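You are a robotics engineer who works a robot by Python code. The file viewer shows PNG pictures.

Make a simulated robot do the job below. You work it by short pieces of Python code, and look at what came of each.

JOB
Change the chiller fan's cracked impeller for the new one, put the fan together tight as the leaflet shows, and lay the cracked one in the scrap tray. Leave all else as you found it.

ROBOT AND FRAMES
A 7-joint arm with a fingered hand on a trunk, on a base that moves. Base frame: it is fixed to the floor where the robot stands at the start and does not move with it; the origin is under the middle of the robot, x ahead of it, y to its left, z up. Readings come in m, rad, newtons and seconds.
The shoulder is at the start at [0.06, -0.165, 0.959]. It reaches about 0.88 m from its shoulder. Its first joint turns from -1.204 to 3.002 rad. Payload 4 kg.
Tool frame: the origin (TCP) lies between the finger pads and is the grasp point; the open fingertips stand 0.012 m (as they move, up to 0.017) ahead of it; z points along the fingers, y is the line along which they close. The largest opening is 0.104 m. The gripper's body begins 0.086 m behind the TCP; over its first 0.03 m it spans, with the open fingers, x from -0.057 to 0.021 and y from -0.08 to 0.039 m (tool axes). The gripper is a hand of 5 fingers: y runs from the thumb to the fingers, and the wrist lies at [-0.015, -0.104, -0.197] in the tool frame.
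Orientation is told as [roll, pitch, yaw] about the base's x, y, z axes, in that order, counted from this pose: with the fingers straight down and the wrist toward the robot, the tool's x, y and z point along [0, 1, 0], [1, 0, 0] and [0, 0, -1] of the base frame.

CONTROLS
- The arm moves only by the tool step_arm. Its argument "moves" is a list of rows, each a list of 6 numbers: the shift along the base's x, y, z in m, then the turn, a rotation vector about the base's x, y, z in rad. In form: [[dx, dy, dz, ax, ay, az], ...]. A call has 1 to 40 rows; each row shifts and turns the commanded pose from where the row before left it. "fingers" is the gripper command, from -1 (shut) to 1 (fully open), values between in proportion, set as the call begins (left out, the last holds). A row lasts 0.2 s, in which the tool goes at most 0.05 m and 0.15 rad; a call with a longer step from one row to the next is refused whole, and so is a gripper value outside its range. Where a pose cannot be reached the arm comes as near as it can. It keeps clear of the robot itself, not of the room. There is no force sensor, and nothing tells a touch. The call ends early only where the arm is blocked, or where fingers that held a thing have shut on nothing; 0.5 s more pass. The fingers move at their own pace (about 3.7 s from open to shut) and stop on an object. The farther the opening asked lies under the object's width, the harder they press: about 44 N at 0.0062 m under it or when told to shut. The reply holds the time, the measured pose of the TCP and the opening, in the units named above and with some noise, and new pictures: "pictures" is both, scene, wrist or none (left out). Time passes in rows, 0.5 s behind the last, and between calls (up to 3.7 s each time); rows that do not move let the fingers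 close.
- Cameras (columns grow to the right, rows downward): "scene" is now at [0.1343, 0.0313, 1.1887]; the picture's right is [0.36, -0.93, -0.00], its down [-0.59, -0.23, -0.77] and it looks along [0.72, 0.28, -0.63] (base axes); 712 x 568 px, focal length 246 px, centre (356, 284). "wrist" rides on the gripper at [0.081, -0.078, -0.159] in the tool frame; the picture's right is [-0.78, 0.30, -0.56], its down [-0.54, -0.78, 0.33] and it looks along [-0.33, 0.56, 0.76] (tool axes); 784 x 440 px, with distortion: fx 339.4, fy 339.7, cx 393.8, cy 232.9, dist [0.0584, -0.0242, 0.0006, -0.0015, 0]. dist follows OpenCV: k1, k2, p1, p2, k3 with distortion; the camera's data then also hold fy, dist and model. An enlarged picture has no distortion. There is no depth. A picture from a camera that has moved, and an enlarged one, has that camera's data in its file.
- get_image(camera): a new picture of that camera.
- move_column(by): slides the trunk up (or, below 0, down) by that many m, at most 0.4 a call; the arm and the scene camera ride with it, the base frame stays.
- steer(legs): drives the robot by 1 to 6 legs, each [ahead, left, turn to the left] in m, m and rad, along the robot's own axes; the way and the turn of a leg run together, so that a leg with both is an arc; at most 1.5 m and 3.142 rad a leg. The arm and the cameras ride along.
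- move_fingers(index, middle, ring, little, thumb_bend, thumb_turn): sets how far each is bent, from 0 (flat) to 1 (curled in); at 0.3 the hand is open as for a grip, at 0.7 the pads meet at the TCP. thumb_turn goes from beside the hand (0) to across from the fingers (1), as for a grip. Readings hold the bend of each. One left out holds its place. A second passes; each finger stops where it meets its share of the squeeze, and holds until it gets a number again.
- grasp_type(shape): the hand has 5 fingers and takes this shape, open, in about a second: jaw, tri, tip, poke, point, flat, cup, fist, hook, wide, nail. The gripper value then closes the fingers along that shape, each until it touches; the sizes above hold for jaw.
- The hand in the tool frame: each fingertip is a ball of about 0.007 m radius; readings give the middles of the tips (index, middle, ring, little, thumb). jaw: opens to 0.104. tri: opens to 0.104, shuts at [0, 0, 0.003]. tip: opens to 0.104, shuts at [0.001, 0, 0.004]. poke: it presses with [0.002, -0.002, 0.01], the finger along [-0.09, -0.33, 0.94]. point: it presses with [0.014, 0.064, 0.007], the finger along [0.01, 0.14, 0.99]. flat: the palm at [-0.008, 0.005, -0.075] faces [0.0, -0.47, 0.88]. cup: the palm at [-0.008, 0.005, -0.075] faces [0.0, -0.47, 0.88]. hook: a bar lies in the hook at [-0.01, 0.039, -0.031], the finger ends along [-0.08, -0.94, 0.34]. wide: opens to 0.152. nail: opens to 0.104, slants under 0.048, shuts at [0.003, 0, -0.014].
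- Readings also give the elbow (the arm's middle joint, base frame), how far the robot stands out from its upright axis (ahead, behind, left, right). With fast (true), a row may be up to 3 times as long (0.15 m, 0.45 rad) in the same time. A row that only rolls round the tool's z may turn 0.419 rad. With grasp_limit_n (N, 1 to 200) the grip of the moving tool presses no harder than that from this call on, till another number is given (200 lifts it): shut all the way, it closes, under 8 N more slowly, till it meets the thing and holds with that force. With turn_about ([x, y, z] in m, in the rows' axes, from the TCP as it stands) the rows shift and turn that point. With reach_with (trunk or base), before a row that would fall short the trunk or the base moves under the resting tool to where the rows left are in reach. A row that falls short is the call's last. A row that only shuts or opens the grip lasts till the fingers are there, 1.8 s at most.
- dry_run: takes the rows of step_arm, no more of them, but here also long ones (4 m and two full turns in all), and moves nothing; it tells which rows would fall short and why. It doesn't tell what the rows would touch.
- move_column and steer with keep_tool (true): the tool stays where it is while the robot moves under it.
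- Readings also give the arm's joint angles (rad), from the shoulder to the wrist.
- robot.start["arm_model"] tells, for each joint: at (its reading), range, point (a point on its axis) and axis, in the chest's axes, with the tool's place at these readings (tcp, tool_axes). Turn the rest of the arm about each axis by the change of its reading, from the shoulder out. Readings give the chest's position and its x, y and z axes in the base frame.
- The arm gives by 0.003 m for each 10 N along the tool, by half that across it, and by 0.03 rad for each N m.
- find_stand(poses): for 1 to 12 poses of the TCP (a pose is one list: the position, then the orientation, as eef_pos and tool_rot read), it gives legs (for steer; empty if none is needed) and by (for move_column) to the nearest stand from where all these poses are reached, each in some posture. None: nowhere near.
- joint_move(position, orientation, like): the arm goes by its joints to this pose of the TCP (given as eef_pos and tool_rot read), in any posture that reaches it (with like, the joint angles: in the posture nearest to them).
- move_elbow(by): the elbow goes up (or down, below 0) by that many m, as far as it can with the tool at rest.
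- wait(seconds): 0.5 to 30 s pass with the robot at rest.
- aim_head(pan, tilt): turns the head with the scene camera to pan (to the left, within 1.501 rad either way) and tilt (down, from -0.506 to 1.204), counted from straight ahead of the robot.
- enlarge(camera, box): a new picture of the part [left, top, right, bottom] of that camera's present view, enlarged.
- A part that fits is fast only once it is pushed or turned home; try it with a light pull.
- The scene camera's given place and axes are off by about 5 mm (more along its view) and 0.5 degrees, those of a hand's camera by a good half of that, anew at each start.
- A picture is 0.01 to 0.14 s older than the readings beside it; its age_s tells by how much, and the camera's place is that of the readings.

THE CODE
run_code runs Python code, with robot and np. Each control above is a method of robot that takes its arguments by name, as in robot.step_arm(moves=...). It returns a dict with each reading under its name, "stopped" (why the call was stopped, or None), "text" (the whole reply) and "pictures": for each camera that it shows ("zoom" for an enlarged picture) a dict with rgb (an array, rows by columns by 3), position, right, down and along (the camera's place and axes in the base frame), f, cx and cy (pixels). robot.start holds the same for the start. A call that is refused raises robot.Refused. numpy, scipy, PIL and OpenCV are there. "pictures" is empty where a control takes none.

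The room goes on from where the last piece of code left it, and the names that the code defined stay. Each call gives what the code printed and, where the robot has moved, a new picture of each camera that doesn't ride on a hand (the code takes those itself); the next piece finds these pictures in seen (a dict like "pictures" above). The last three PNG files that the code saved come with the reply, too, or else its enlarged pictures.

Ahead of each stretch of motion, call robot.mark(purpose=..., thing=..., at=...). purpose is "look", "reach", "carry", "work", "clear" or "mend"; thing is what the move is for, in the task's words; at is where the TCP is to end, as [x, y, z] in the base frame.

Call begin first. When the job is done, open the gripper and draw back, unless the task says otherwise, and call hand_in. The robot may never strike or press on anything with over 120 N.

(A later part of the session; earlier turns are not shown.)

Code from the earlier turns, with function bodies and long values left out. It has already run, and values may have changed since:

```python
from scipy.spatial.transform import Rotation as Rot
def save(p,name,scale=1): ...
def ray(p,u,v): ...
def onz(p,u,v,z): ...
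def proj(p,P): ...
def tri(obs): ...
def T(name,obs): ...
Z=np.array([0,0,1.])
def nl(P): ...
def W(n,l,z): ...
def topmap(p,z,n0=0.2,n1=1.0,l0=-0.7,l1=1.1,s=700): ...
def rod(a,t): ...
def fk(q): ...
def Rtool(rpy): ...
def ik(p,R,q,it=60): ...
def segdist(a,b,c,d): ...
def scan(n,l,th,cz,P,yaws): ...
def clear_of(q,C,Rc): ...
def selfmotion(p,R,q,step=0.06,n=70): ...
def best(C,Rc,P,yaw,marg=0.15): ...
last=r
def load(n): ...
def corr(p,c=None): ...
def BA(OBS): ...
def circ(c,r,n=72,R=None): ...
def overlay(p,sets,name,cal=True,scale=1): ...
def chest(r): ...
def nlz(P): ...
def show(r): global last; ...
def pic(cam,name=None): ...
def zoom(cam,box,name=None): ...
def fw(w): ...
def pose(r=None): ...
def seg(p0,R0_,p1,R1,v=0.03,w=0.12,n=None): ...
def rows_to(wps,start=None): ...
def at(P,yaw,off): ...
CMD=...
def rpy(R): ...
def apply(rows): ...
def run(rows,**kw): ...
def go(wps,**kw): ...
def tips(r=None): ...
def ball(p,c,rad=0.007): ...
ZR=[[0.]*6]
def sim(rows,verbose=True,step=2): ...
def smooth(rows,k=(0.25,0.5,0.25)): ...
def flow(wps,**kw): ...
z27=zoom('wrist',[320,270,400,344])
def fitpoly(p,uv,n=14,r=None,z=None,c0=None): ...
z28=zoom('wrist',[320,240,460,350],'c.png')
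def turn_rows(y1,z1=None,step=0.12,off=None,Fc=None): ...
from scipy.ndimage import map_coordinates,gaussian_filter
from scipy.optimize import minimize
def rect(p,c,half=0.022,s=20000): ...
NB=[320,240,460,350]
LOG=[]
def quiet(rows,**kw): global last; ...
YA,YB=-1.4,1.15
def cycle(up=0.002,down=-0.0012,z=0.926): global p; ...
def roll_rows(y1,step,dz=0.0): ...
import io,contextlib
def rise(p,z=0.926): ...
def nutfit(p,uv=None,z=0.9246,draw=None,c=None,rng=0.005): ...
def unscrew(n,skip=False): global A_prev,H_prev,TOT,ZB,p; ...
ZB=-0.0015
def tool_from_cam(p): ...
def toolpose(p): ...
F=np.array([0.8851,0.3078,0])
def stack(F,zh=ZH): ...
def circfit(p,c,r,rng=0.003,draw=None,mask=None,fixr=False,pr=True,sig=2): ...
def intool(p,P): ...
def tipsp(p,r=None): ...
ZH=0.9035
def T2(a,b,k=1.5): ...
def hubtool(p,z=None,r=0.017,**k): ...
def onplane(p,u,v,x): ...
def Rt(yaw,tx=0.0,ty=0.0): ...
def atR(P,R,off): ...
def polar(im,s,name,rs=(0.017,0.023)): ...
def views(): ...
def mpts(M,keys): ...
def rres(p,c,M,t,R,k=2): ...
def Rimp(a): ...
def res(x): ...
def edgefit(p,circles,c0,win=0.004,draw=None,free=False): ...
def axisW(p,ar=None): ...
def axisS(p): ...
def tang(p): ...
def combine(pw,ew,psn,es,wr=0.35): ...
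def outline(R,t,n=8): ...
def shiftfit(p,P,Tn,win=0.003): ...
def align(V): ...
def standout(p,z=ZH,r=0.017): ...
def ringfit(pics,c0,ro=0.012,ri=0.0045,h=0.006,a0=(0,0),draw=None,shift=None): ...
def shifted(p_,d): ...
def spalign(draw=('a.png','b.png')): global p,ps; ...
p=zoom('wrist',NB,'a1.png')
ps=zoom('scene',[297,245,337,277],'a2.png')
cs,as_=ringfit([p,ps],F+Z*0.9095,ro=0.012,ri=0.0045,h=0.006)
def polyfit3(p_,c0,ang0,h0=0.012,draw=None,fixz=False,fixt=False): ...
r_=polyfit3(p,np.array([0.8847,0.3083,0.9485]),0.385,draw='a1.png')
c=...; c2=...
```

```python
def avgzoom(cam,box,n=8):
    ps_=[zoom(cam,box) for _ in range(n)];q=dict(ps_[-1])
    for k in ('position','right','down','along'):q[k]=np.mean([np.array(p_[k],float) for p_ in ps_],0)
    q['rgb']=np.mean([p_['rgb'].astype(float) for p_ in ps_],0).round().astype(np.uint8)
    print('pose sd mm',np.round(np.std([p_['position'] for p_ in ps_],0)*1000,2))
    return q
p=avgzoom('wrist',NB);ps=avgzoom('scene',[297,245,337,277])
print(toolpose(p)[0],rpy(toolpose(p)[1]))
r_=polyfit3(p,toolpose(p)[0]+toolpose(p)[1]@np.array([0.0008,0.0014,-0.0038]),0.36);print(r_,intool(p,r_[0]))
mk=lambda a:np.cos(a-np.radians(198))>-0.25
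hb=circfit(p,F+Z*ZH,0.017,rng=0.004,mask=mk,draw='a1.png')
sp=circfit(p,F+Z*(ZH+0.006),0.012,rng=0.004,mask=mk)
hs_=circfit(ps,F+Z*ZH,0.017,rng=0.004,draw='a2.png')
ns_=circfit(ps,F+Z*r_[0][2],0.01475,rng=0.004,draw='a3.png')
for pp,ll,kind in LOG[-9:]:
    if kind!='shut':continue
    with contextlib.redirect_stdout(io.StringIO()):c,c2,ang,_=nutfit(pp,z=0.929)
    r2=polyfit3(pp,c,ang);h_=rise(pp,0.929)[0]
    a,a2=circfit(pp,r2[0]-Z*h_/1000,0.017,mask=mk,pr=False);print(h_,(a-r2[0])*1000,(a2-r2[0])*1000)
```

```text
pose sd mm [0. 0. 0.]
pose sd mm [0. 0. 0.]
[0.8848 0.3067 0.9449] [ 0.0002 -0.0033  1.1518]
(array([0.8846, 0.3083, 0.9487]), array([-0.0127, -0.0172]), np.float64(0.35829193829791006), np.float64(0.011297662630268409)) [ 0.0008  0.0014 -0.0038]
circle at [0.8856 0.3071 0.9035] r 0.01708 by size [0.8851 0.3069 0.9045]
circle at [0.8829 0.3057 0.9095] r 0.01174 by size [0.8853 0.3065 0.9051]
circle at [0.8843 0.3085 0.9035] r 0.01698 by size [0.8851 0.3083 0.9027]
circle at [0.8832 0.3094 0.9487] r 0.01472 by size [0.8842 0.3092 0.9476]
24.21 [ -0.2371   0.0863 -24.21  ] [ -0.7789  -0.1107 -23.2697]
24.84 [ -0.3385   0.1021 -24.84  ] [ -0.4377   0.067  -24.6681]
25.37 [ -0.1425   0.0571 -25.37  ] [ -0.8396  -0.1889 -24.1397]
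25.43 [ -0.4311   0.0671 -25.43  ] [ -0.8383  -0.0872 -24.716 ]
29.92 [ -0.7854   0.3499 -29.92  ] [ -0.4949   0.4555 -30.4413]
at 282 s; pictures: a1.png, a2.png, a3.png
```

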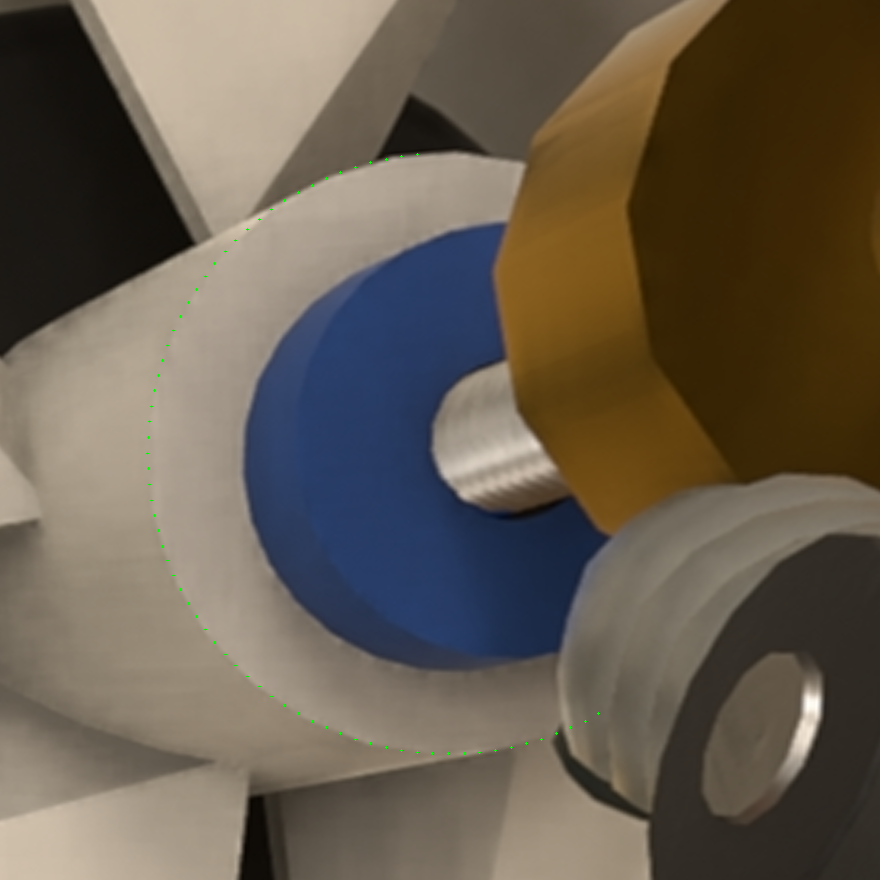

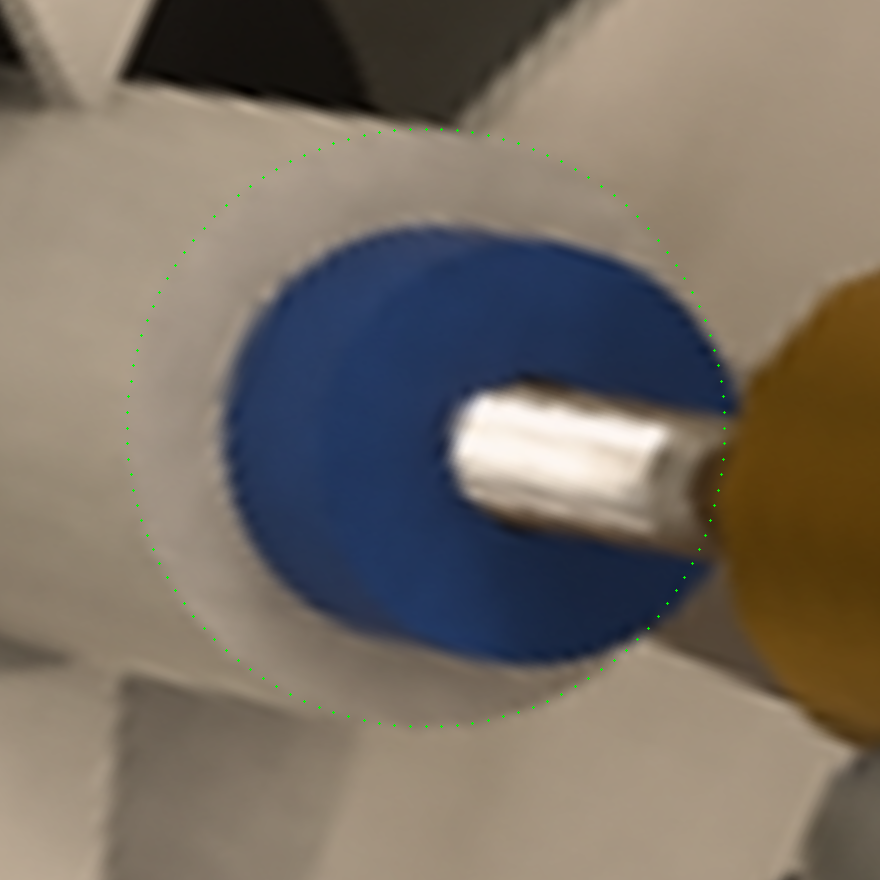

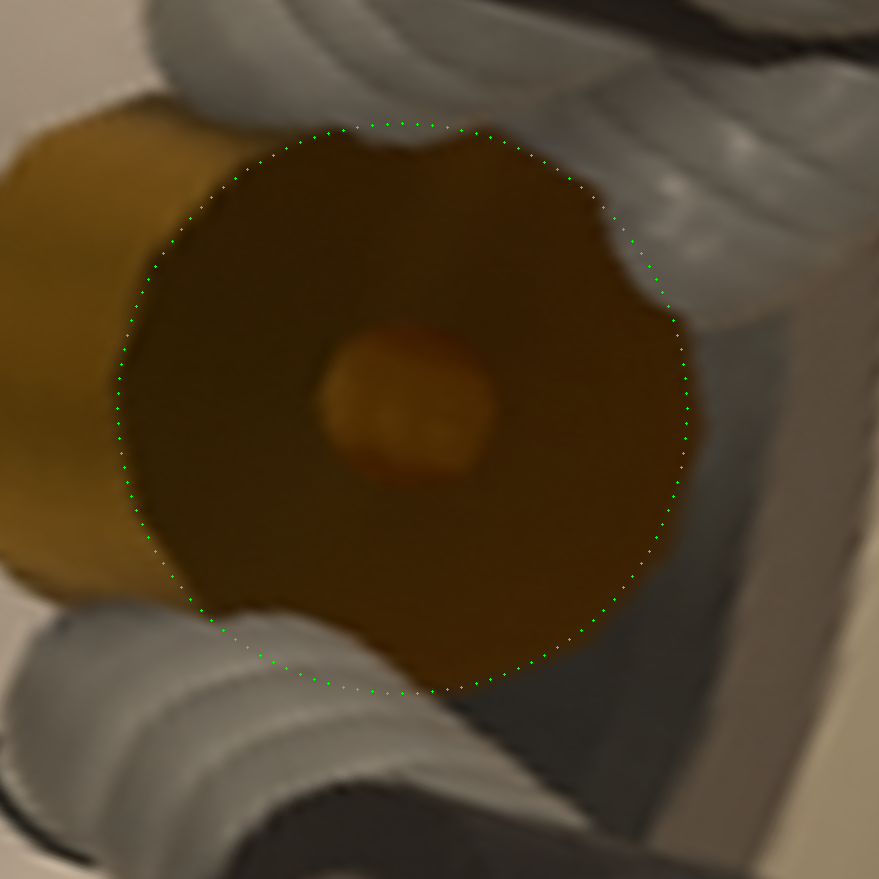

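```python
robot.mark(purpose='carry',thing='brass nut',at=[0.8862,0.3067,0.926])
flow([(np.array([0.8862,0.3067,0.9355]),1.15,0.004,0.1)])
def nutoff(draw=False):
    global p,ps
    p=zoom('wrist',NB,'a1.png');ps=zoom('scene',[297,245,337,277],'a2.png');tp,tR=toolpose(p)
    r_=polyfit3(p,tp+tR@np.array([0.0008,0.0014,-0.0038]),0.36);print('nut',r_,'in tool',intool(p,r_[0]))
    hb=circfit(p,F+Z*ZH,0.017,rng=0.004,mask=mk,pr=False)
    hs_=circfit(ps,F+Z*ZH,0.017,rng=0.004,pr=False);ns_=circfit(ps,F+Z*r_[0][2],0.01475,rng=0.004,pr=False)
    print('wrist off',(r_[0]-hb[0])*1000+[-0.4,0.1,0],'by size',(r_[0]-hb[1])*1000+[-0.7,0,0],'scene',(ns_[0]-hs_[0])*1000,'rise',rise(p,r_[0][2]))
nutoff()
```

```text
t 283.1 stop None pos [0.8859, 0.307, 0.9347] rot [-0.001, -0.002, 1.15] w 0.0212
   q [1.199, 0.735, -1.525, 0.726, 2.182, -0.895, -1.223] elbow [0.469 0.335 1.24 ] clr 0.143 chest [0.1647, 0.4325, 1.338]
   bend [0.61, 0.63, 1.0, 1.0, 0.62, 1.0] tips [[0.0098, 0.0177, 0.0039], [-0.0092, 0.0175, 0.0027], [-0.0248, -0.0041, -0.0653], [-0.0376, -0.0049, -0.0707], [-0.0001, -0.018, 0.0035]]
   cmd [0.8862 0.3067 0.9355] [0.   0.   1.15] err mm [-0.3  0.3 -0.8]
nut (array([0.8859, 0.3087, 0.9378]), array([-0.0194, -0.0197]), np.float64(0.35652517754391655), np.float64(0.011633843607402558)) in tool [ 0.0007  0.0015 -0.0037]
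wrist off [ 0.4487 -0.1941 34.3076] by size [ 0.656  -0.1042 33.3898] scene [-3.9283 -4.0568 34.3076] rise (np.float64(34.94), np.float64(0.385))
at 283 s; pictures: scene, a1.png, a2.png
```

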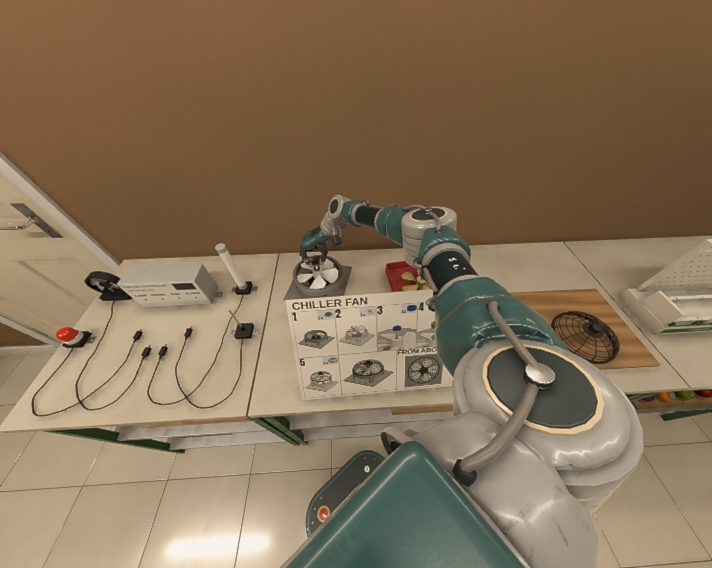

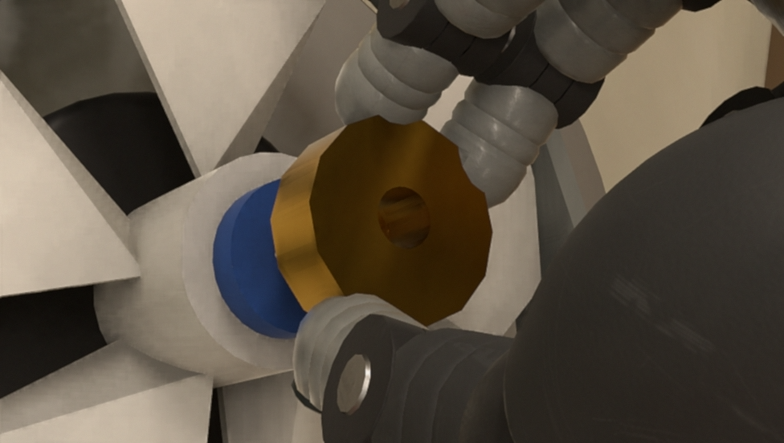

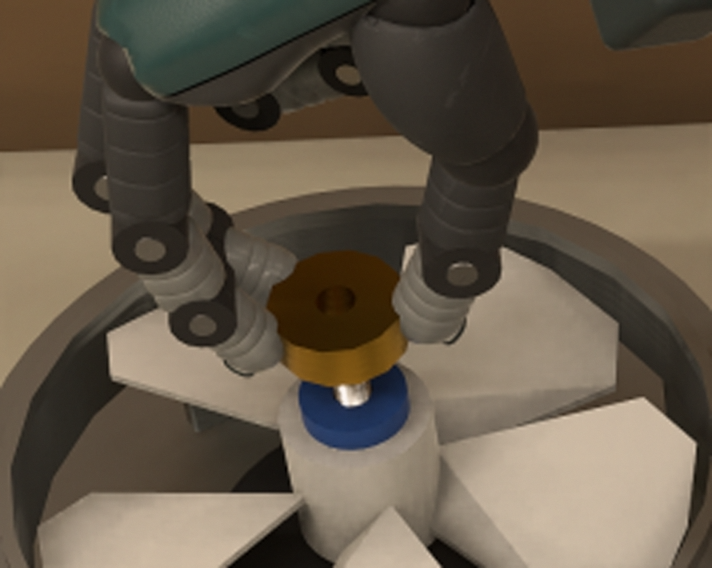

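```python
flow([(np.array([0.8858,0.3068,0.9335]),1.15,0.002,0.1),(np.array([0.8858,0.3068,0.9256]),1.15,0.002,0.1)])
nutoff()
```

```text
t 284.9 stop None pos [0.8859, 0.3066, 0.9246] rot [-0.001, -0.002, 1.15] w 0.0219
   q [1.18, 0.714, -1.511, 0.689, 2.189, -0.897, -1.248] elbow [0.465 0.343 1.237] clr 0.137 chest [0.1648, 0.4338, 1.3391]
   bend [0.62, 0.63, 1.0, 1.0, 0.62, 1.0] tips [[0.0098, 0.0177, 0.0039], [-0.0074, 0.017, 0.003], [-0.0248, -0.0041, -0.0653], [-0.0376, -0.0049, -0.0707], [-0.0002, -0.0191, 0.0027]]
   cmd [0.8858 0.3068 0.9256] [0.   0.   1.15] err mm [ 0.1 -0.2 -1. ]
nut (array([0.8858, 0.3086, 0.9279]), array([-0.0031, -0.0031]), np.float64(0.3817758047606069), np.float64(0.011753982951658875)) in tool [ 0.0006  0.0012 -0.0037]
wrist off [ 0.449   0.0584 24.4283] by size [ 0.5501  0.1073 23.7365] scene [ 0.9491 -0.8694 24.4283] rise (np.float64(25.21), np.float64(0.392))
at 285 s; pictures: scene, a1.png, a2.png
```

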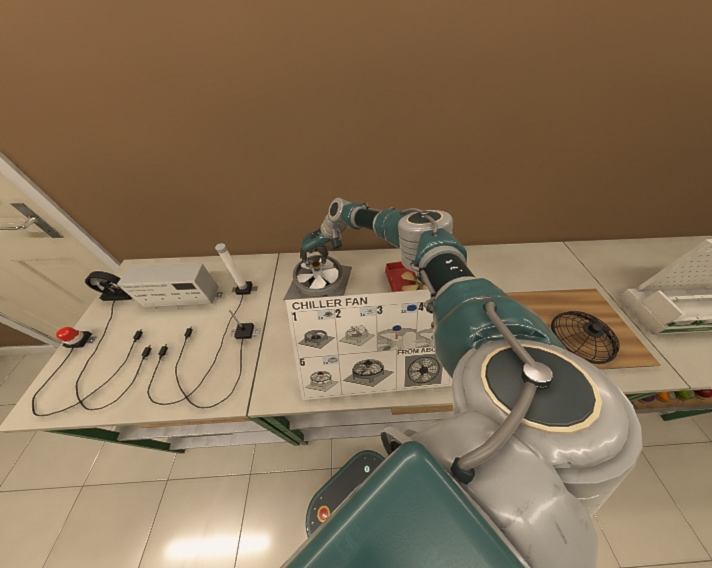

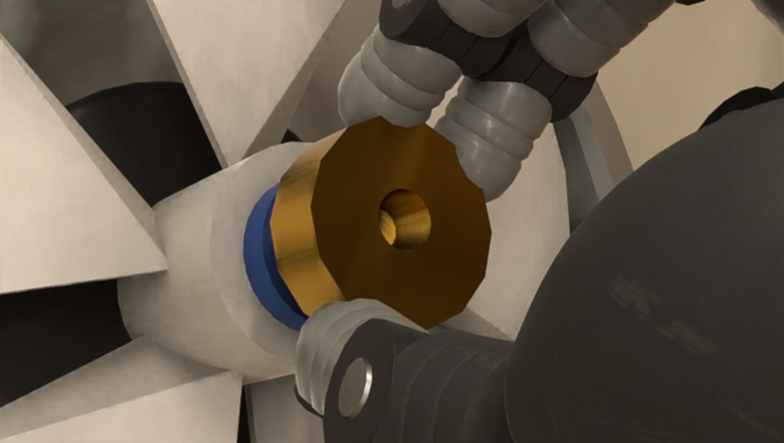

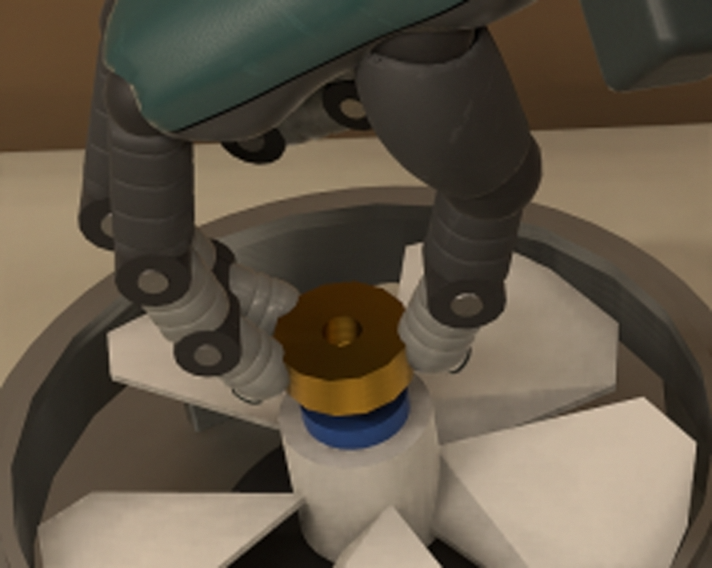

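```python
print(YA,YB,ZB,ZH)
robot.mark(purpose='work',thing='brass nut (screw it on clockwise)',at=[0.8851,0.3078,0.921])
rows=roll_rows(YA,0.145,-0.0018)
d=(F-CMD[0])[:2]
for r_ in rows:r_[0]=d[0]/len(rows);r_[1]=d[1]/len(rows)
quiet(rows,fingers=-1,grasp_limit_n=12)
p=zoom('wrist',NB,'a1.png');ps=zoom('scene',[297,245,337,277],'a2.png')
print(rise(p,0.928))
with contextlib.redirect_stdout(io.StringIO()):c,c2,ang,_=nutfit(p,z=0.928)
r_=polyfit3(p,c,ang);print(r_,intool(p,r_[0]))
for pp,ll,kind in LOG:print(kind,rise(pp,0.927),end='; ')
```

```text
-1.4 1.15 -0.0002299999999999105 0.9035
t 289.0 stop None yaw [0.001, -0.008, -1.397] w 0.0217 err [-1.6  1.9  0.7] clr 0.134 q [ 1.31  0.37 -1.83  0.67  1.1  -1.46  2.13]
(np.float64(25.86), np.float64(0.075))
(array([0.8842, 0.3069, 0.9286]), array([0.0055, 0.0032]), np.float64(0.08837319844442716), np.float64(0.011623214958785296)) [-0.      0.001  -0.0045]
open (np.float64(21.0), np.float64(0.399)); shut (np.float64(21.76), np.float64(0.198)); open (np.float64(21.57), np.float64(0.21)); shut (np.float64(22.15), np.float64(0.023)); open (np.float64(22.28), np.float64(0.039)); shut (np.float64(23.06), np.float64(0.235)); open (np.float64(22.77), np.float64(0.251)); shut (np.float64(23.31), np.float64(0.062)); open (np.float64(23.25), np.float64(0.058)); shut (np.float64(23.61), np.float64(0.322)); open (np.float64(23.67), np.float64(0.342)); shut (np.float64(24.21), np.float64(0.091)); open (np.float64(24.15), np.float64(0.095)); shut (np.float64(24.84), np.float64(0.399)); open (np.float64(24.8), np.float64(0.415)); shut (np.float64(25.38), np.float64(0.223)); open (np.float64(25.08), np.float64(0.214)); shut (np.float64(25.43), np.float64(0.021)); open (np.float64(25.93), np.float64(0.032)); shut (np.float64(29.92), np.float64(0.345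));
at 289 s; pictures: scene, a1.png, a2.png
```

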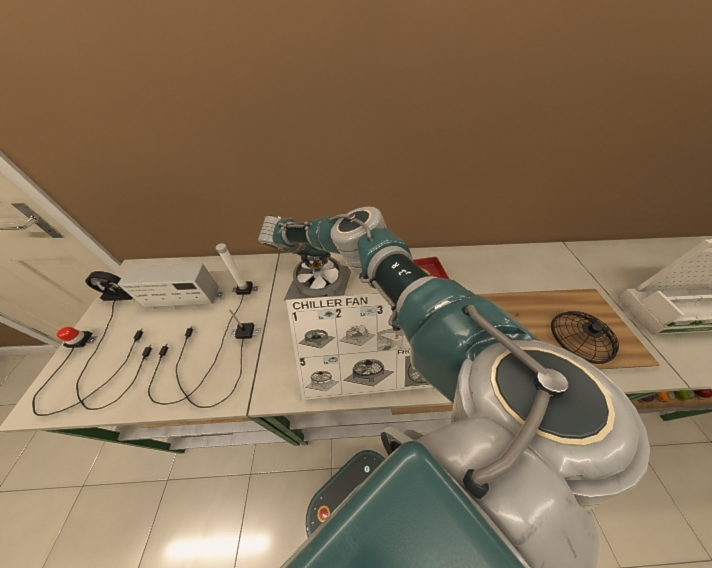

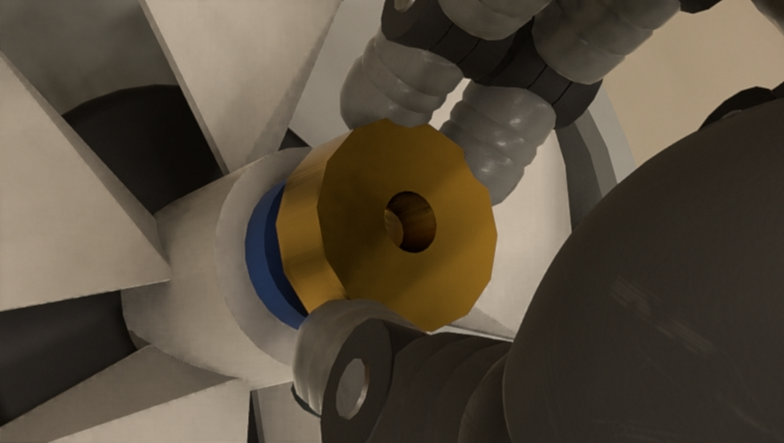

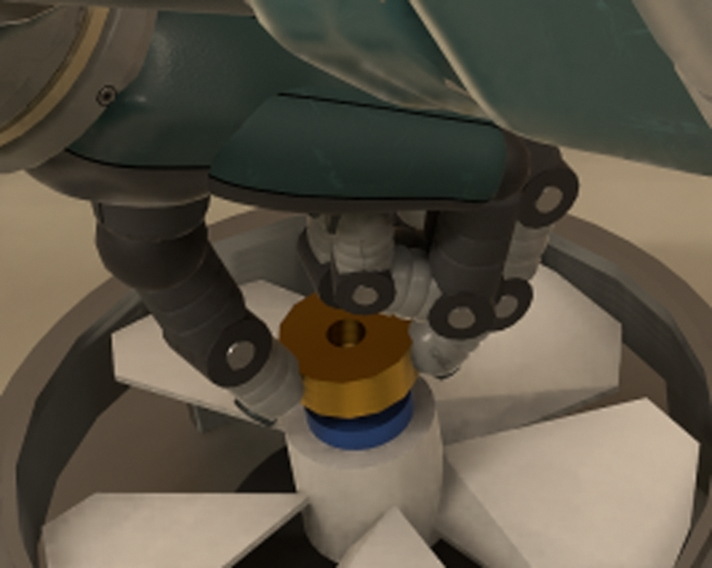

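```python
def rise2(p_,z=0.927):
    with contextlib.redirect_stdout(io.StringIO()):c,c2,ang,_=nutfit(p_,z=z)
    o=corr(p_)['position'];d=o-c;az=np.arctan2(d[1],d[0]);u=np.r_[d[:2]/np.linalg.norm(d[:2]),0]
    hb=circfit(p_,np.r_[c[:2],ZH],0.017,rng=0.003,mask=lambda a:np.cos(a-az)>0.1,fixr=True,pr=False)[0]
    zz=c[2]+((hb-c)@u)*d[2]/np.linalg.norm(d[:2])
    return round(float(zz-ZH)*1000,2),round(float(ang),3)
print([ (k[0],rise2(pp)[0]) for pp,ll,k in LOG])
print('now',rise2(p,0.928))
for nm in ('z27','z28'):
    try:print(nm,rise2(globals()[nm],0.924),rise(globals()[nm],0.924))
    except Exception as e:print(nm,e)
pf=zoom('scene',[280,240,360,304],'a1.png');print(axisS(pf),F,pf['position'])
```

```text
[('o', 21.3), ('s', 22.08), ('o', 21.97), ('s', 22.52), ('o', 22.73), ('s', 23.47), ('o', 23.18), ('s', 23.65), ('o', 23.69), ('s', 23.96), ('o', 24.06), ('s', 24.57), ('o', 24.59), ('s', 25.22), ('o', 25.16), ('s', 25.72), ('o', 25.45), ('s', 25.75), ('o', 26.36), ('s', 24.65)]
now (26.06, 0.075)
z27 (21.28, 0.277) (np.float64(20.97), np.float64(0.277))
z28 (21.13, 0.279) (np.float64(20.81), np.float64(0.279))
[0.8847 0.3082 0.    ] [0.8851 0.3078 0.    ] [0.2843 0.4147 1.5527]
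at 289 s; pictures: a1.png
```

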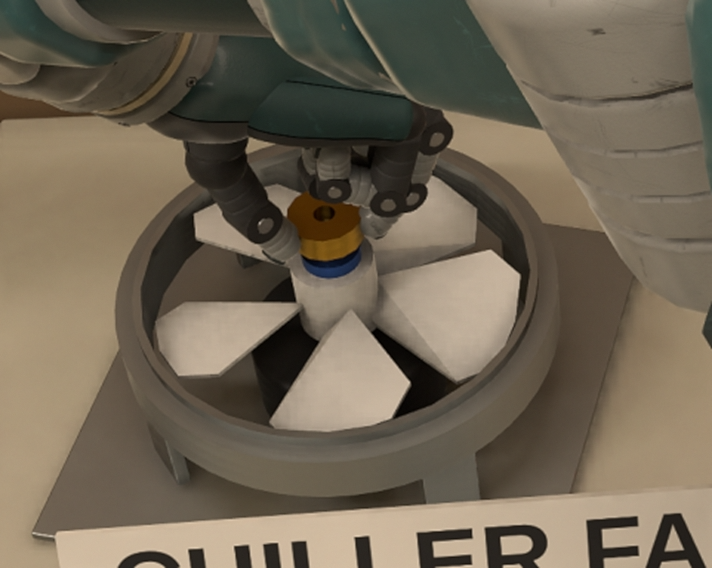

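```python
def rise3(p_,z=0.927):
    with contextlib.redirect_stdout(io.StringIO()):c,c2,ang,_=nutfit(p_,z=z)
    c,tl,ang,_=polyfit3(p_,c,ang,h0=0.0116);q=corr(p_);d=q['position']-c;az=np.arctan2(d[1],d[0])
    f=np.log(gaussian_filter(p_['rgb'].astype(float),(1.0,1.0,0))+12)
    a=az+np.linspace(-1.1,1.1,70);D=np.c_[np.cos(a),np.sin(a),0*a]
    def sc(h):
        A=proj(q,c-Z*h+D*0.0173);B=proj(q,c-Z*h+D*0.0167)
        g=np.stack([map_coordinates(f[...,k],[A[:,1],A[:,0]],order=1)-map_coordinates(f[...,k],[B[:,1],B[:,0]],order=1) for k in range(3)],1)
        return np.sqrt(np.clip(np.linalg.norm(g,axis=1),0,0.25)).mean()
    hs=np.arange(0.0185,0.029,0.00005);s=gaussian_filter(np.array([sc(h) for h in hs]),5)
    return round(float(hs[np.argmax(s)])*1000,2),round(float(ang),3)
print([(k[0],rise3(pp)[0]) for pp,ll,k in LOG[:-1]],'ref',rise3(z27,0.924),rise3(z28,0.924),'now',rise3(p))
LOG2=[];H_prev,A_prev=rise3(p);TOT2=2.55;ZTOP=0.9283
def screw(n,lim=12):
    global p,H_prev,A_prev,TOT2,ZTOP,ZB
    for i in range(n):
        quiet(ZR+roll_rows(YB,0.22,ZTOP-0.003-ZB-CMD[0][2]),fingers=fw(0.043))
        ZB=0.6*ZB+0.4*(last['eef_pos'][2]-CMD[0][2])
        p=zoom('wrist',NB,'a1.png');h0,a0=rise3(p,ZTOP);LOG2.append((p,dict(last),'open'));print('   open',h0,a0)
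        if abs(h0-H_prev)>1.0:print('changed on opening');break
        quiet(ZR+roll_rows(YA,0.145,-0.0015),fingers=-1,grasp_limit_n=lim)
        p=zoom('wrist',NB,'a2.png');h,a=rise3(p,ZTOP);LOG2.append((p,dict(last),'shut'))
        s=2*np.pi/14;da=(a0-a-2.45+s/2)%s-s/2+2.45;TOT2+=da;ZTOP-=0.0005
        print('   turned %.2f total %.2f height %.2f (%+.2f) angle %.3f'%(da,TOT2,h,h-H_prev,a));H_prev=h;A_prev=a
screw(2)
```

```text
[('o', 21.55), ('s', 22.25), ('o', 22.05), ('s', 22.9), ('o', 22.55), ('s', 23.3), ('o', 23.1), ('s', 23.85), ('o', 23.65), ('s', 24.35), ('o', 24.1), ('s', 24.7), ('o', 24.7), ('s', 25.45), ('o', 25.15), ('s', 25.85), ('o', 25.6), ('s', 26.2), ('o', 26.1)] ref (20.9, 0.276) (21.15, 0.287) now (26.45, 0.089)
t 294.3 stop None yaw [0.002, -0.002, 1.148] w 0.042 err [ 1.5  2.1 -0.1] clr 0.133 q [ 1.16  0.71 -1.47  0.7   2.15 -0.9  -1.23]
   open 25.25 0.083
changed on opening
at 294 s; pictures: scene, a1.png
```

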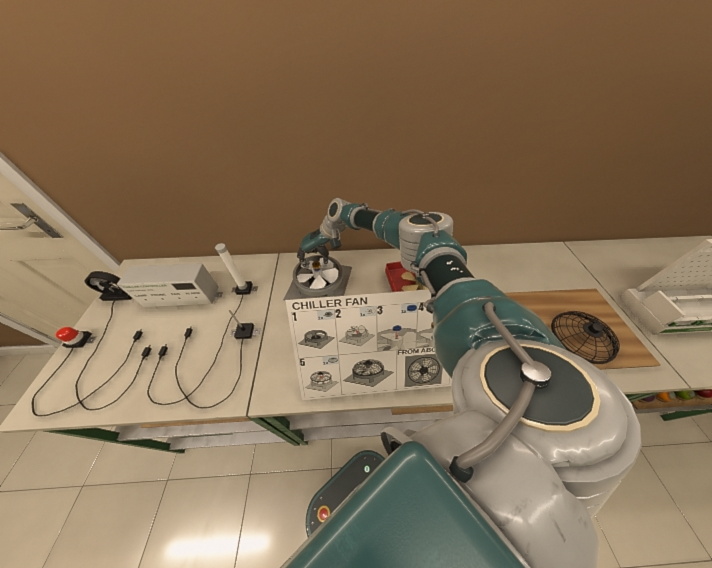

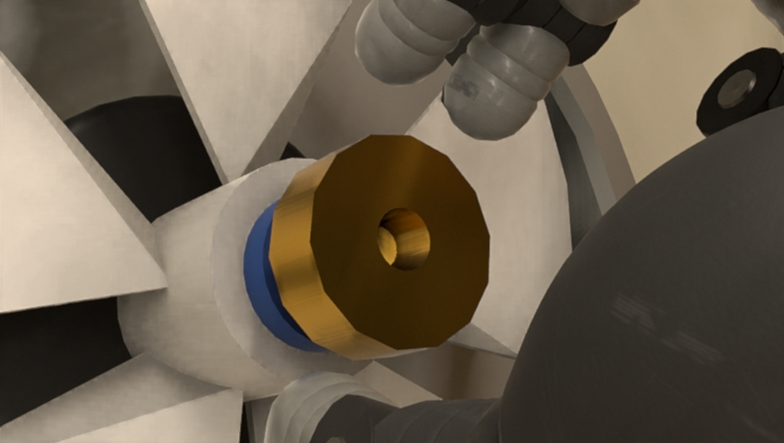

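```python
HO,AO=25.25,0.083
def stroke(lim=12,dz=-0.0015,y1=None):
    global p,H_prev,A_prev,TOT2,ZTOP
    y1=YA if y1 is None else y1;ex=rpy(CMD[1])[2]-y1-0.08
    quiet(ZR+roll_rows(y1,0.145,dz),fingers=-1,grasp_limit_n=lim)
    p=zoom('wrist',NB,'a2.png');h,a=rise3(p,ZTOP);LOG2.append((p,dict(last),'shut'))
    s=2*np.pi/14;da=(AO-a-ex+s/2)%s-s/2+ex;TOT2+=da;ZTOP-=0.0005
    print('   turned %.2f total %.2f height %.2f (%+.2f) angle %.3f'%(da,TOT2,h,h-H_prev,a));H_prev=h;A_prev=a
    return da
def windback(y1=None):
    global p,ZB,HO,AO
    quiet(ZR+roll_rows(YB if y1 is None else y1,0.22,ZTOP-0.003-ZB-CMD[0][2]),fingers=fw(0.043))
    ZB=0.6*ZB+0.4*(last['eef_pos'][2]-CMD[0][2])
    p=zoom('wrist',NB,'a1.png');h0,a0=rise3(p,ZTOP);LOG2.append((p,dict(last),'open'));print('   open %.2f (%+.2f) %.3f'%(h0,h0-HO,a0));HO,AO=h0,a0
for i in range(2):
    stroke();windback()
```

```text
t 299.7 stop None yaw [0.0, -0.008, -1.401] w 0.0192 err [-0.4  0.   0.8] clr 0.131 q [ 1.29  0.37 -1.77  0.66  1.05 -1.48  2.11]
   turned 2.48 total 5.03 height 26.05 (-0.40) angle 0.292
t 304.2 stop None yaw [0.005, -0.006, 1.152] w 0.0424 err [-0.2  1.9 -0.1] clr 0.129 q [ 1.14  0.71 -1.4   0.69  2.1  -0.92 -1.23]
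   open 24.85 (-0.40) 0.295
t 309.6 stop None yaw [0.0, -0.002, -1.406] w 0.0169 err [ 0.9  0.7 -0.3] clr 0.125 q [ 1.25  0.38 -1.65  0.65  0.95 -1.51  2.09]
   turned 2.54 total 7.57 height 25.65 (-0.40) angle 0.447
t 313.9 stop None yaw [0.001, -0.005, 1.153] w 0.0422 err [ 1.5  3.3 -1.7] clr 0.127 q [ 1.13  0.71 -1.39  0.69  2.09 -0.92 -1.23]
   open 24.40 (-0.45) 0.436
at 314 s; pictures: scene, a2.png, a1.png
```

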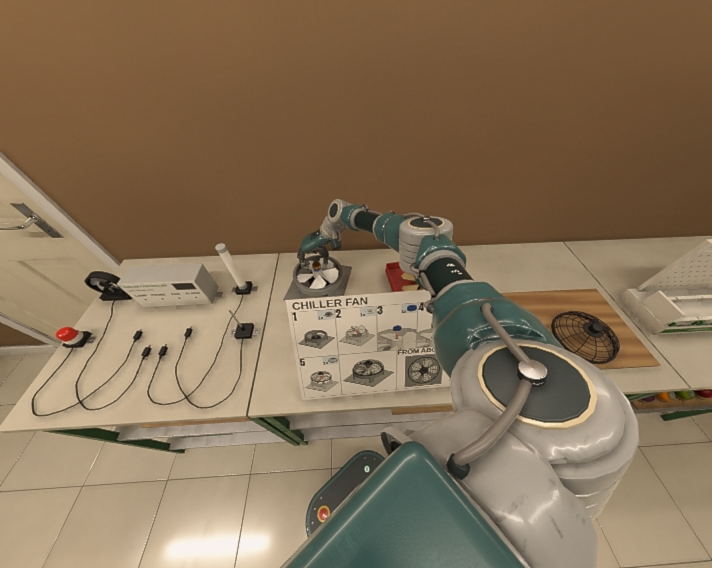

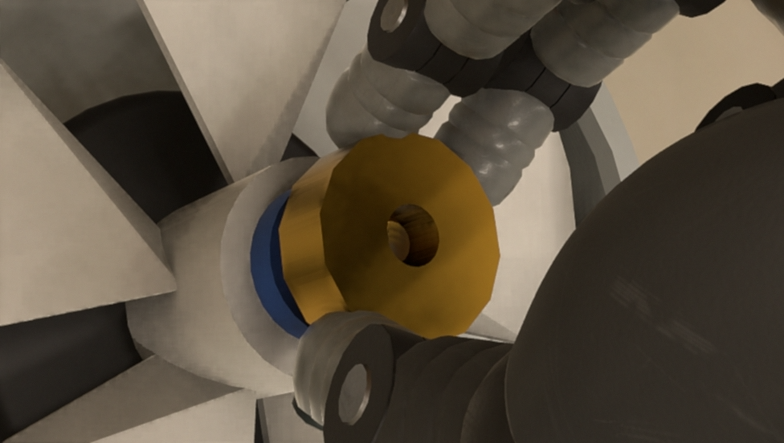

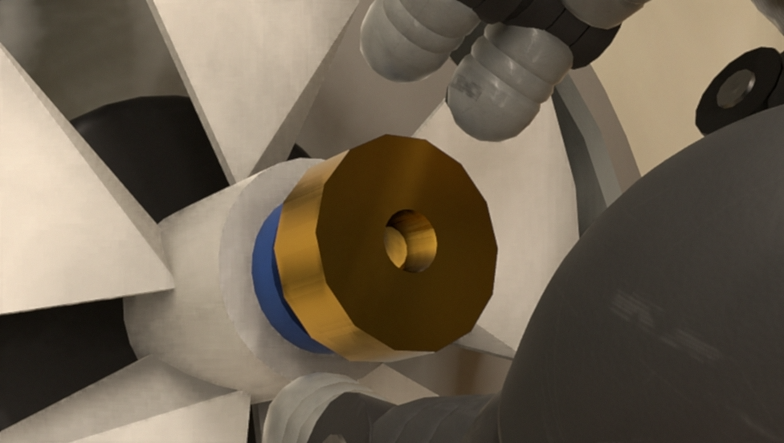

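```python
def nutin(p_):
    with contextlib.redirect_stdout(io.StringIO()):c,c2,ang,_=nutfit(p_,z=ZTOP)
    c=polyfit3(p_,c,ang,h0=0.0116)[0];return intool(p_,c)
for pp,ll,k in LOG2:print(k,nutin(pp))
CB=np.array([-0.0005,-0.0012]);CA=np.zeros(2)
def stroke(lim=12,dz=-0.0012,y1=None,step=0.145,close=True):
    global p,H_prev,A_prev,TOT2,ZTOP,AO
    y1=YA if y1 is None else y1;y0=rpy(CMD[1])[2];ex=y0-y1-0.06
    rows=roll_rows(y1,step,dz);d=F[:2]+CB+(CA-CB)*(YB-y1)/(YB-YA)-CMD[0][:2]
    for r_ in rows:r_[0],r_[1]=d/len(rows)
    quiet((ZR if close else [])+rows,fingers=-1,grasp_limit_n=lim)
    p=zoom('wrist',NB,'a2.png');h,a=rise3(p,ZTOP);LOG2.append((p,dict(last),'shut'))
    s=2*np.pi/14;da=(AO-a-ex+s/2)%s-s/2+ex;TOT2+=da;ZTOP-=da*0.00125/2/np.pi
    print('   turned %.2f total %.2f height %.2f (%+.2f) angle %.3f'%(da,TOT2,h,h-H_prev,a),nutin(p));dh=h-H_prev;H_prev=h;A_prev=AO=a
    return da,dh
def windback(y1=None):
    global p,ZB,HO,AO
    y1=YB if y1 is None else y1
    rows=roll_rows(y1,0.22,ZTOP-0.0035-ZB-CMD[0][2]);d=F[:2]+CB+(CA-CB)*(YB-y1)/(YB-YA)-CMD[0][:2]
    for r_ in (rows[0],rows[-1]):r_[0],r_[1]=d/2
    quiet(ZR+rows,fingers=fw(0.043))
    ZB=0.6*ZB+0.4*(last['eef_pos'][2]-CMD[0][2])
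    p=zoom('wrist',NB,'a1.png');h0,a0=rise3(p,ZTOP);LOG2.append((p,dict(last),'open'));print('   open %.2f (%+.2f) %.3f'%(h0,h0-HO,a0),nutin(p));HO,AO=h0,a0
for i in range(4):
    da,dh=stroke()
    if da<2.38 or dh>-0.2:print('lagging');break
    windback()
```

```text
open [-0.0001 -0.0016 -0.0041]
shut [-0.0008  0.0001 -0.0042]
open [-0.0006 -0.0017 -0.0044]
shut [-0.0014 -0.0002 -0.0039]
open [-0.0005 -0.0019 -0.0053]
t 319.7 stop None yaw [0.004, -0.004, -1.403] w 0.0196 err [ 0.3 -0.4 -1.7] clr 0.124 q [ 1.25  0.39 -1.66  0.68  0.95 -1.51  2.11]
   turned 2.51 total 10.09 height 25.00 (-0.65) angle 0.166 [-0.0006 -0.0003 -0.0054]
t 324.3 stop None yaw [0.001, -0.003, 1.154] w 0.0432 err [ 3.1  1.5 -1.7] clr 0.129 q [ 1.14  0.7  -1.4   0.67  2.1  -0.92 -1.25]
   open 23.75 (-0.65) 0.151 [ 0.0013  0.0003 -0.0059]
t 329.7 stop None yaw [0.001, -0.001, -1.403] w 0.0201 err [-0.8  0.2 -2.7] clr 0.123 q [ 1.25  0.38 -1.66  0.65  0.95 -1.5   2.1 ]
   turned 2.53 total 12.62 height 24.20 (-0.80) angle 0.313 [ 0.0005  0.0007 -0.0063]
t 334.0 stop None yaw [0.006, 0.0, 1.152] w 0.043 err [ 1.1  2.6 -3.5] clr 0.125 q [ 1.13  0.7  -1.38  0.68  2.08 -0.93 -1.23]
   open 23.35 (-0.40) 0.304 [-0.0003 -0.0008 -0.0071]
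t 339.6 stop None yaw [0.0, -0.007, -1.4] w 0.019 err [-0.5  0.1 -2.6] clr 0.121 q [ 1.24  0.37 -1.65  0.65  0.94 -1.5   2.09]
   turned 2.45 total 15.07 height 23.90 (-0.30) angle 0.101 [-0.0004  0.0006 -0.0067]
t 344.1 stop None yaw [0.007, -0.005, 1.153] w 0.0429 err [-1.7  1.4 -4.2] clr 0.127 q [ 1.13  0.71 -1.4   0.69  2.1  -0.92 -1.23]
   open 22.75 (-0.60) 0.108 [-0.0019  0.0002 -0.0059]
t 349.6 stop None yaw [-0.002, -0.004, -1.408] w 0.0207 err [ 0.   2.5 -2.5] clr 0.123 q [ 1.24  0.37 -1.64  0.65  0.94 -1.51  2.1 ]
   turned 2.61 total 17.68 height 23.55 (-0.35) angle 0.190 [-0.0007  0.0016 -0.0057]
t 353.8 stop None yaw [0.005, -0.003, 1.153] w 0.0441 err [-1.4  4.5 -4.2] clr 0.125 q [ 1.12  0.7  -1.37  0.69  2.07 -0.92 -1.23]
   open 22.30 (-0.45) 0.178 [-0.0022 -0.0008 -0.0056]
at 354 s; pictures: scene, a2.png, a1.png
```

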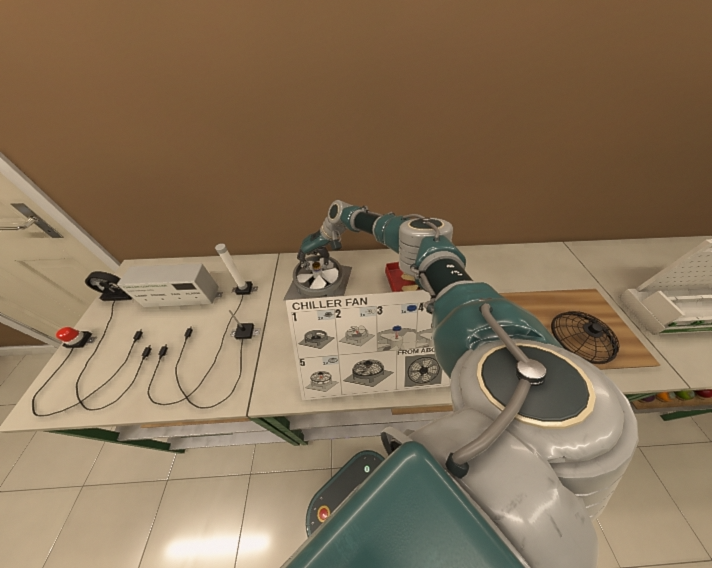

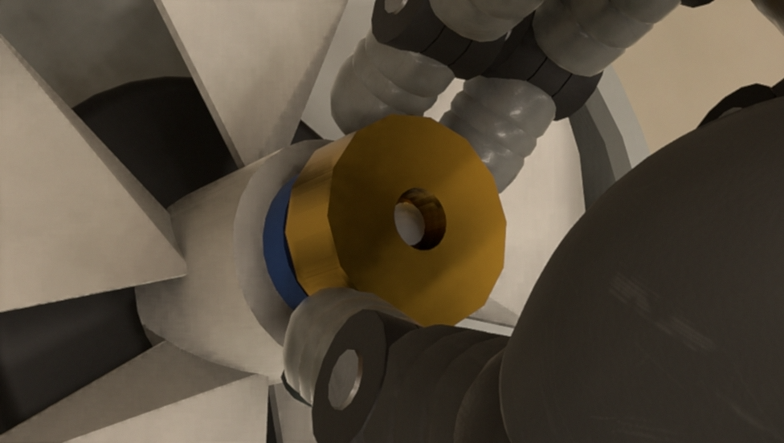

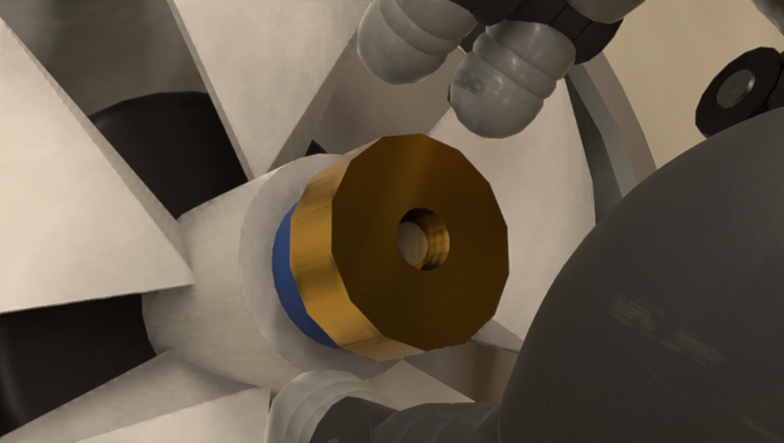

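```python
def adapt(g=0.4):
    global CA,CB
    e=(CMD[1]@(nutin(p)-np.array([-0.0004,0.0001,0])))[:2];CA=CA+g*e;CB=CB+g*e
adapt(0.6)
for i in range(2):
    da,dh=stroke();adapt(0.3)
    if da<2.36 or dh>-0.1:print('lagging');break
    windback();adapt(0.3)
print(CA,CB,ZB,ZTOP)
```

```text
t 359.6 stop None yaw [0.006, -0.001, -1.4] w 0.0187 err [ 1.4  0.2 -3.4] clr 0.120 q [ 1.23  0.38 -1.59  0.65  0.89 -1.51  2.08]
   turned 2.52 total 20.19 height 22.80 (-0.75) angle 0.355 [-0.0024 -0.0013 -0.0058]
t 364.0 stop None yaw [0.008, -0.005, 1.155] w 0.0431 err [-1.   3.5 -5.2] clr 0.125 q [ 1.13  0.7  -1.38  0.68  2.09 -0.93 -1.23]
   open 21.85 (-0.45) 0.357 [-0.0014  0.     -0.0053]
t 369.4 stop None yaw [0.005, -0.006, -1.408] w 0.0221 err [-0.9  1.9 -5.1] clr 0.119 q [ 1.22  0.37 -1.58  0.65  0.88 -1.52  2.09]
   turned 2.51 total 22.70 height 22.30 (-0.50) angle 0.093 [-0.0011  0.0004 -0.0065]
t 373.6 stop None yaw [-0.003, -0.005, 1.154] w 0.0443 err [ 0.7  2.8 -3.9] clr 0.123 q [ 1.11  0.7  -1.34  0.68  2.04 -0.93 -1.23]
   open 21.30 (-0.55) 0.096 [-0.0006 -0.0009 -0.0055]
[ 0.0001 -0.0012] [-0.0004 -0.0024] -0.004060520514449583 0.9242907052260503
at 374 s; pictures: scene, a2.png, a1.png
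```

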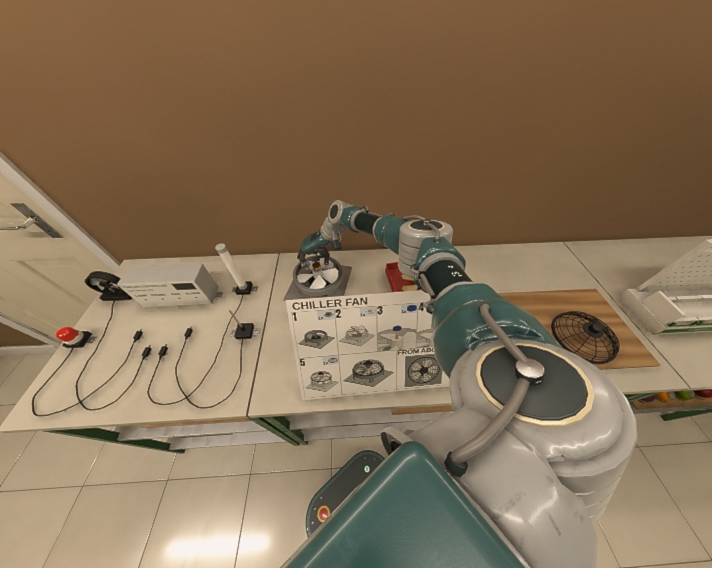

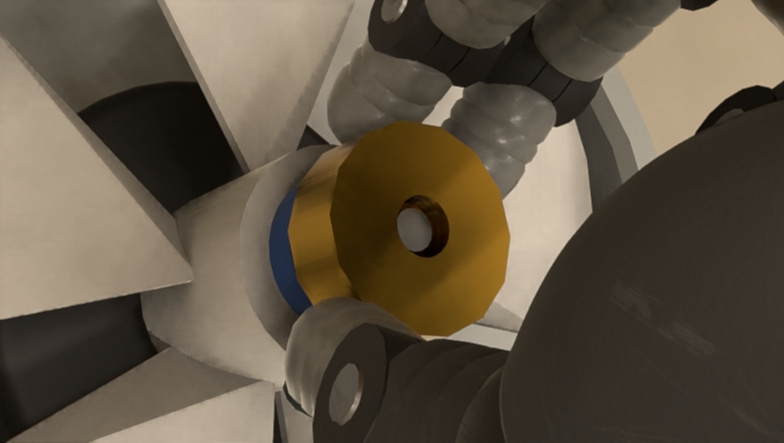

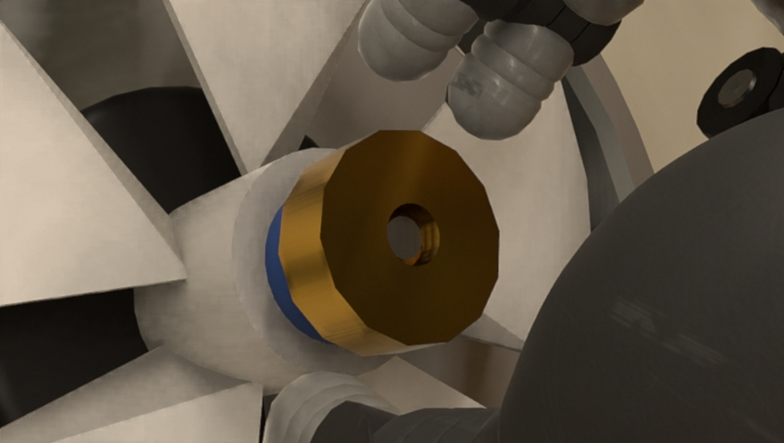

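```python
pf0=zoom('scene',[280,240,360,304])
da,dh=stroke(lim=16)
pf=zoom('scene',[280,240,360,304],'a1.png');print(axisS(pf),axisS(pf0))
```

```text
t 379.2 stop None yaw [0.001, -0.002, -1.401] w 0.0205 err [-0.8  1.8 -4.5] clr 0.120 q [ 1.22  0.38 -1.58  0.65  0.89 -1.52  2.08]
   turned 2.51 total 25.22 height 21.65 (-0.65) angle 0.274 [ 0.0004 -0.0001 -0.0065]
[0.8845 0.3083 0.    ] [0.8847 0.308  0.    ]
at 379 s; pictures: scene, a2.png, a1.png
```

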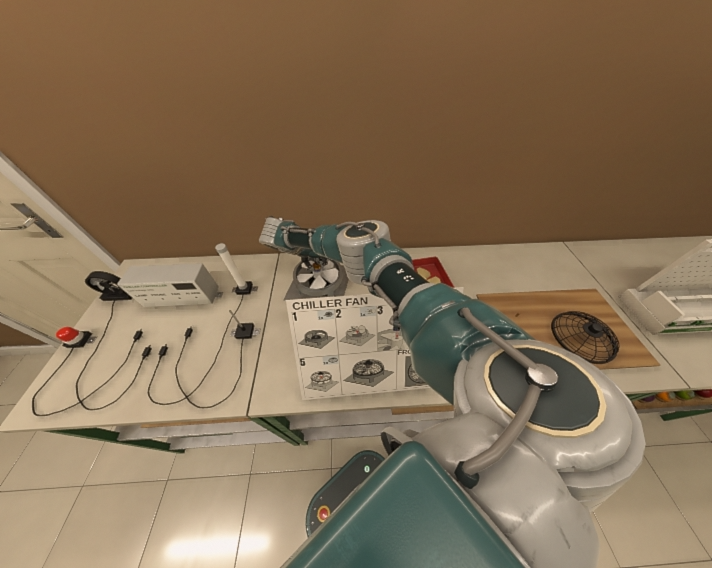

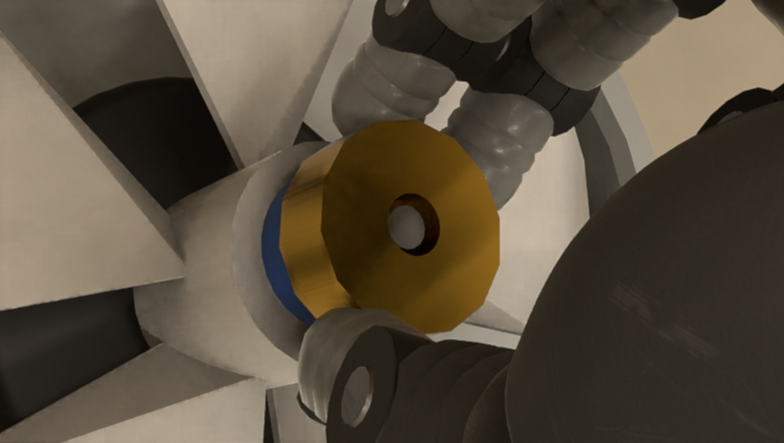

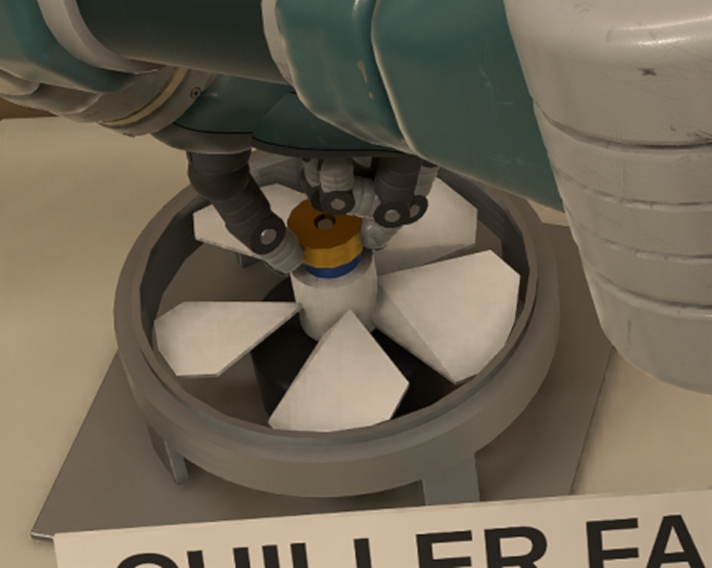

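```python
robot.mark(purpose='work',thing='brass nut (tighten it)',at=[0.8851,0.3078,0.920])
windback(0.2);adapt(0.4)
A0=AO;y_start=0.2
def tighten(dy,lim,close=False,step=0.1):
    global p,AO,TOT2
    y1=rpy(CMD[1])[2]-dy
    quiet((ZR if close else [])+roll_rows(y1,step,0),fingers=-1,grasp_limit_n=lim)
    p=zoom('wrist',NB,'a2.png');h,a=rise3(p,ZTOP);LOG2.append((p,dict(last),'shut'))
    s=2*np.pi/14;da=(AO-a+0.06)%s-0.06;TOT2+=da;AO=a
    print('   hand %.2f nut %.3f total %.2f height %.2f angle %.3f'%(dy,da,TOT2,h,a),nutin(p),last.get('fingertips',''))
    pf=zoom('scene',[280,240,360,304],'a3.png');print(axisS(pf))
tighten(0.33,30,True)
```

```text
t 383.3 stop None yaw [0.002, -0.002, 0.198] w 0.0438 err [-2.5  2.3 -5.9] clr 0.136 q [ 1.26  0.86 -1.76  1.22  0.99 -0.57  0.84]
   open 21.30 (+0.00) 0.268 [-0.0014  0.0023 -0.0064]
t 386.1 stop None yaw [0.001, 0.002, -0.127] w 0.0198 err [-2.4  2.8 -6.1] clr 0.128 q [ 1.24  0.82 -1.72  1.26  0.77 -0.81  1.28]
   hand 0.33 nut 0.312 total 25.53 height 21.65 angle 0.405 [-0.0015  0.0028 -0.0063] [[0.0089, 0.0175, 0.0038], [-0.0098, 0.0185, 0.0021], [-0.0255, -0.0052, -0.0658], [-0.0369, -0.0063, -0.071], [-0.0008, -0.0175, 0.0014]]
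[0.8846 0.3083 0.    ]
at 386 s; pictures: scene, a1.png, a2.png, a3.png
```

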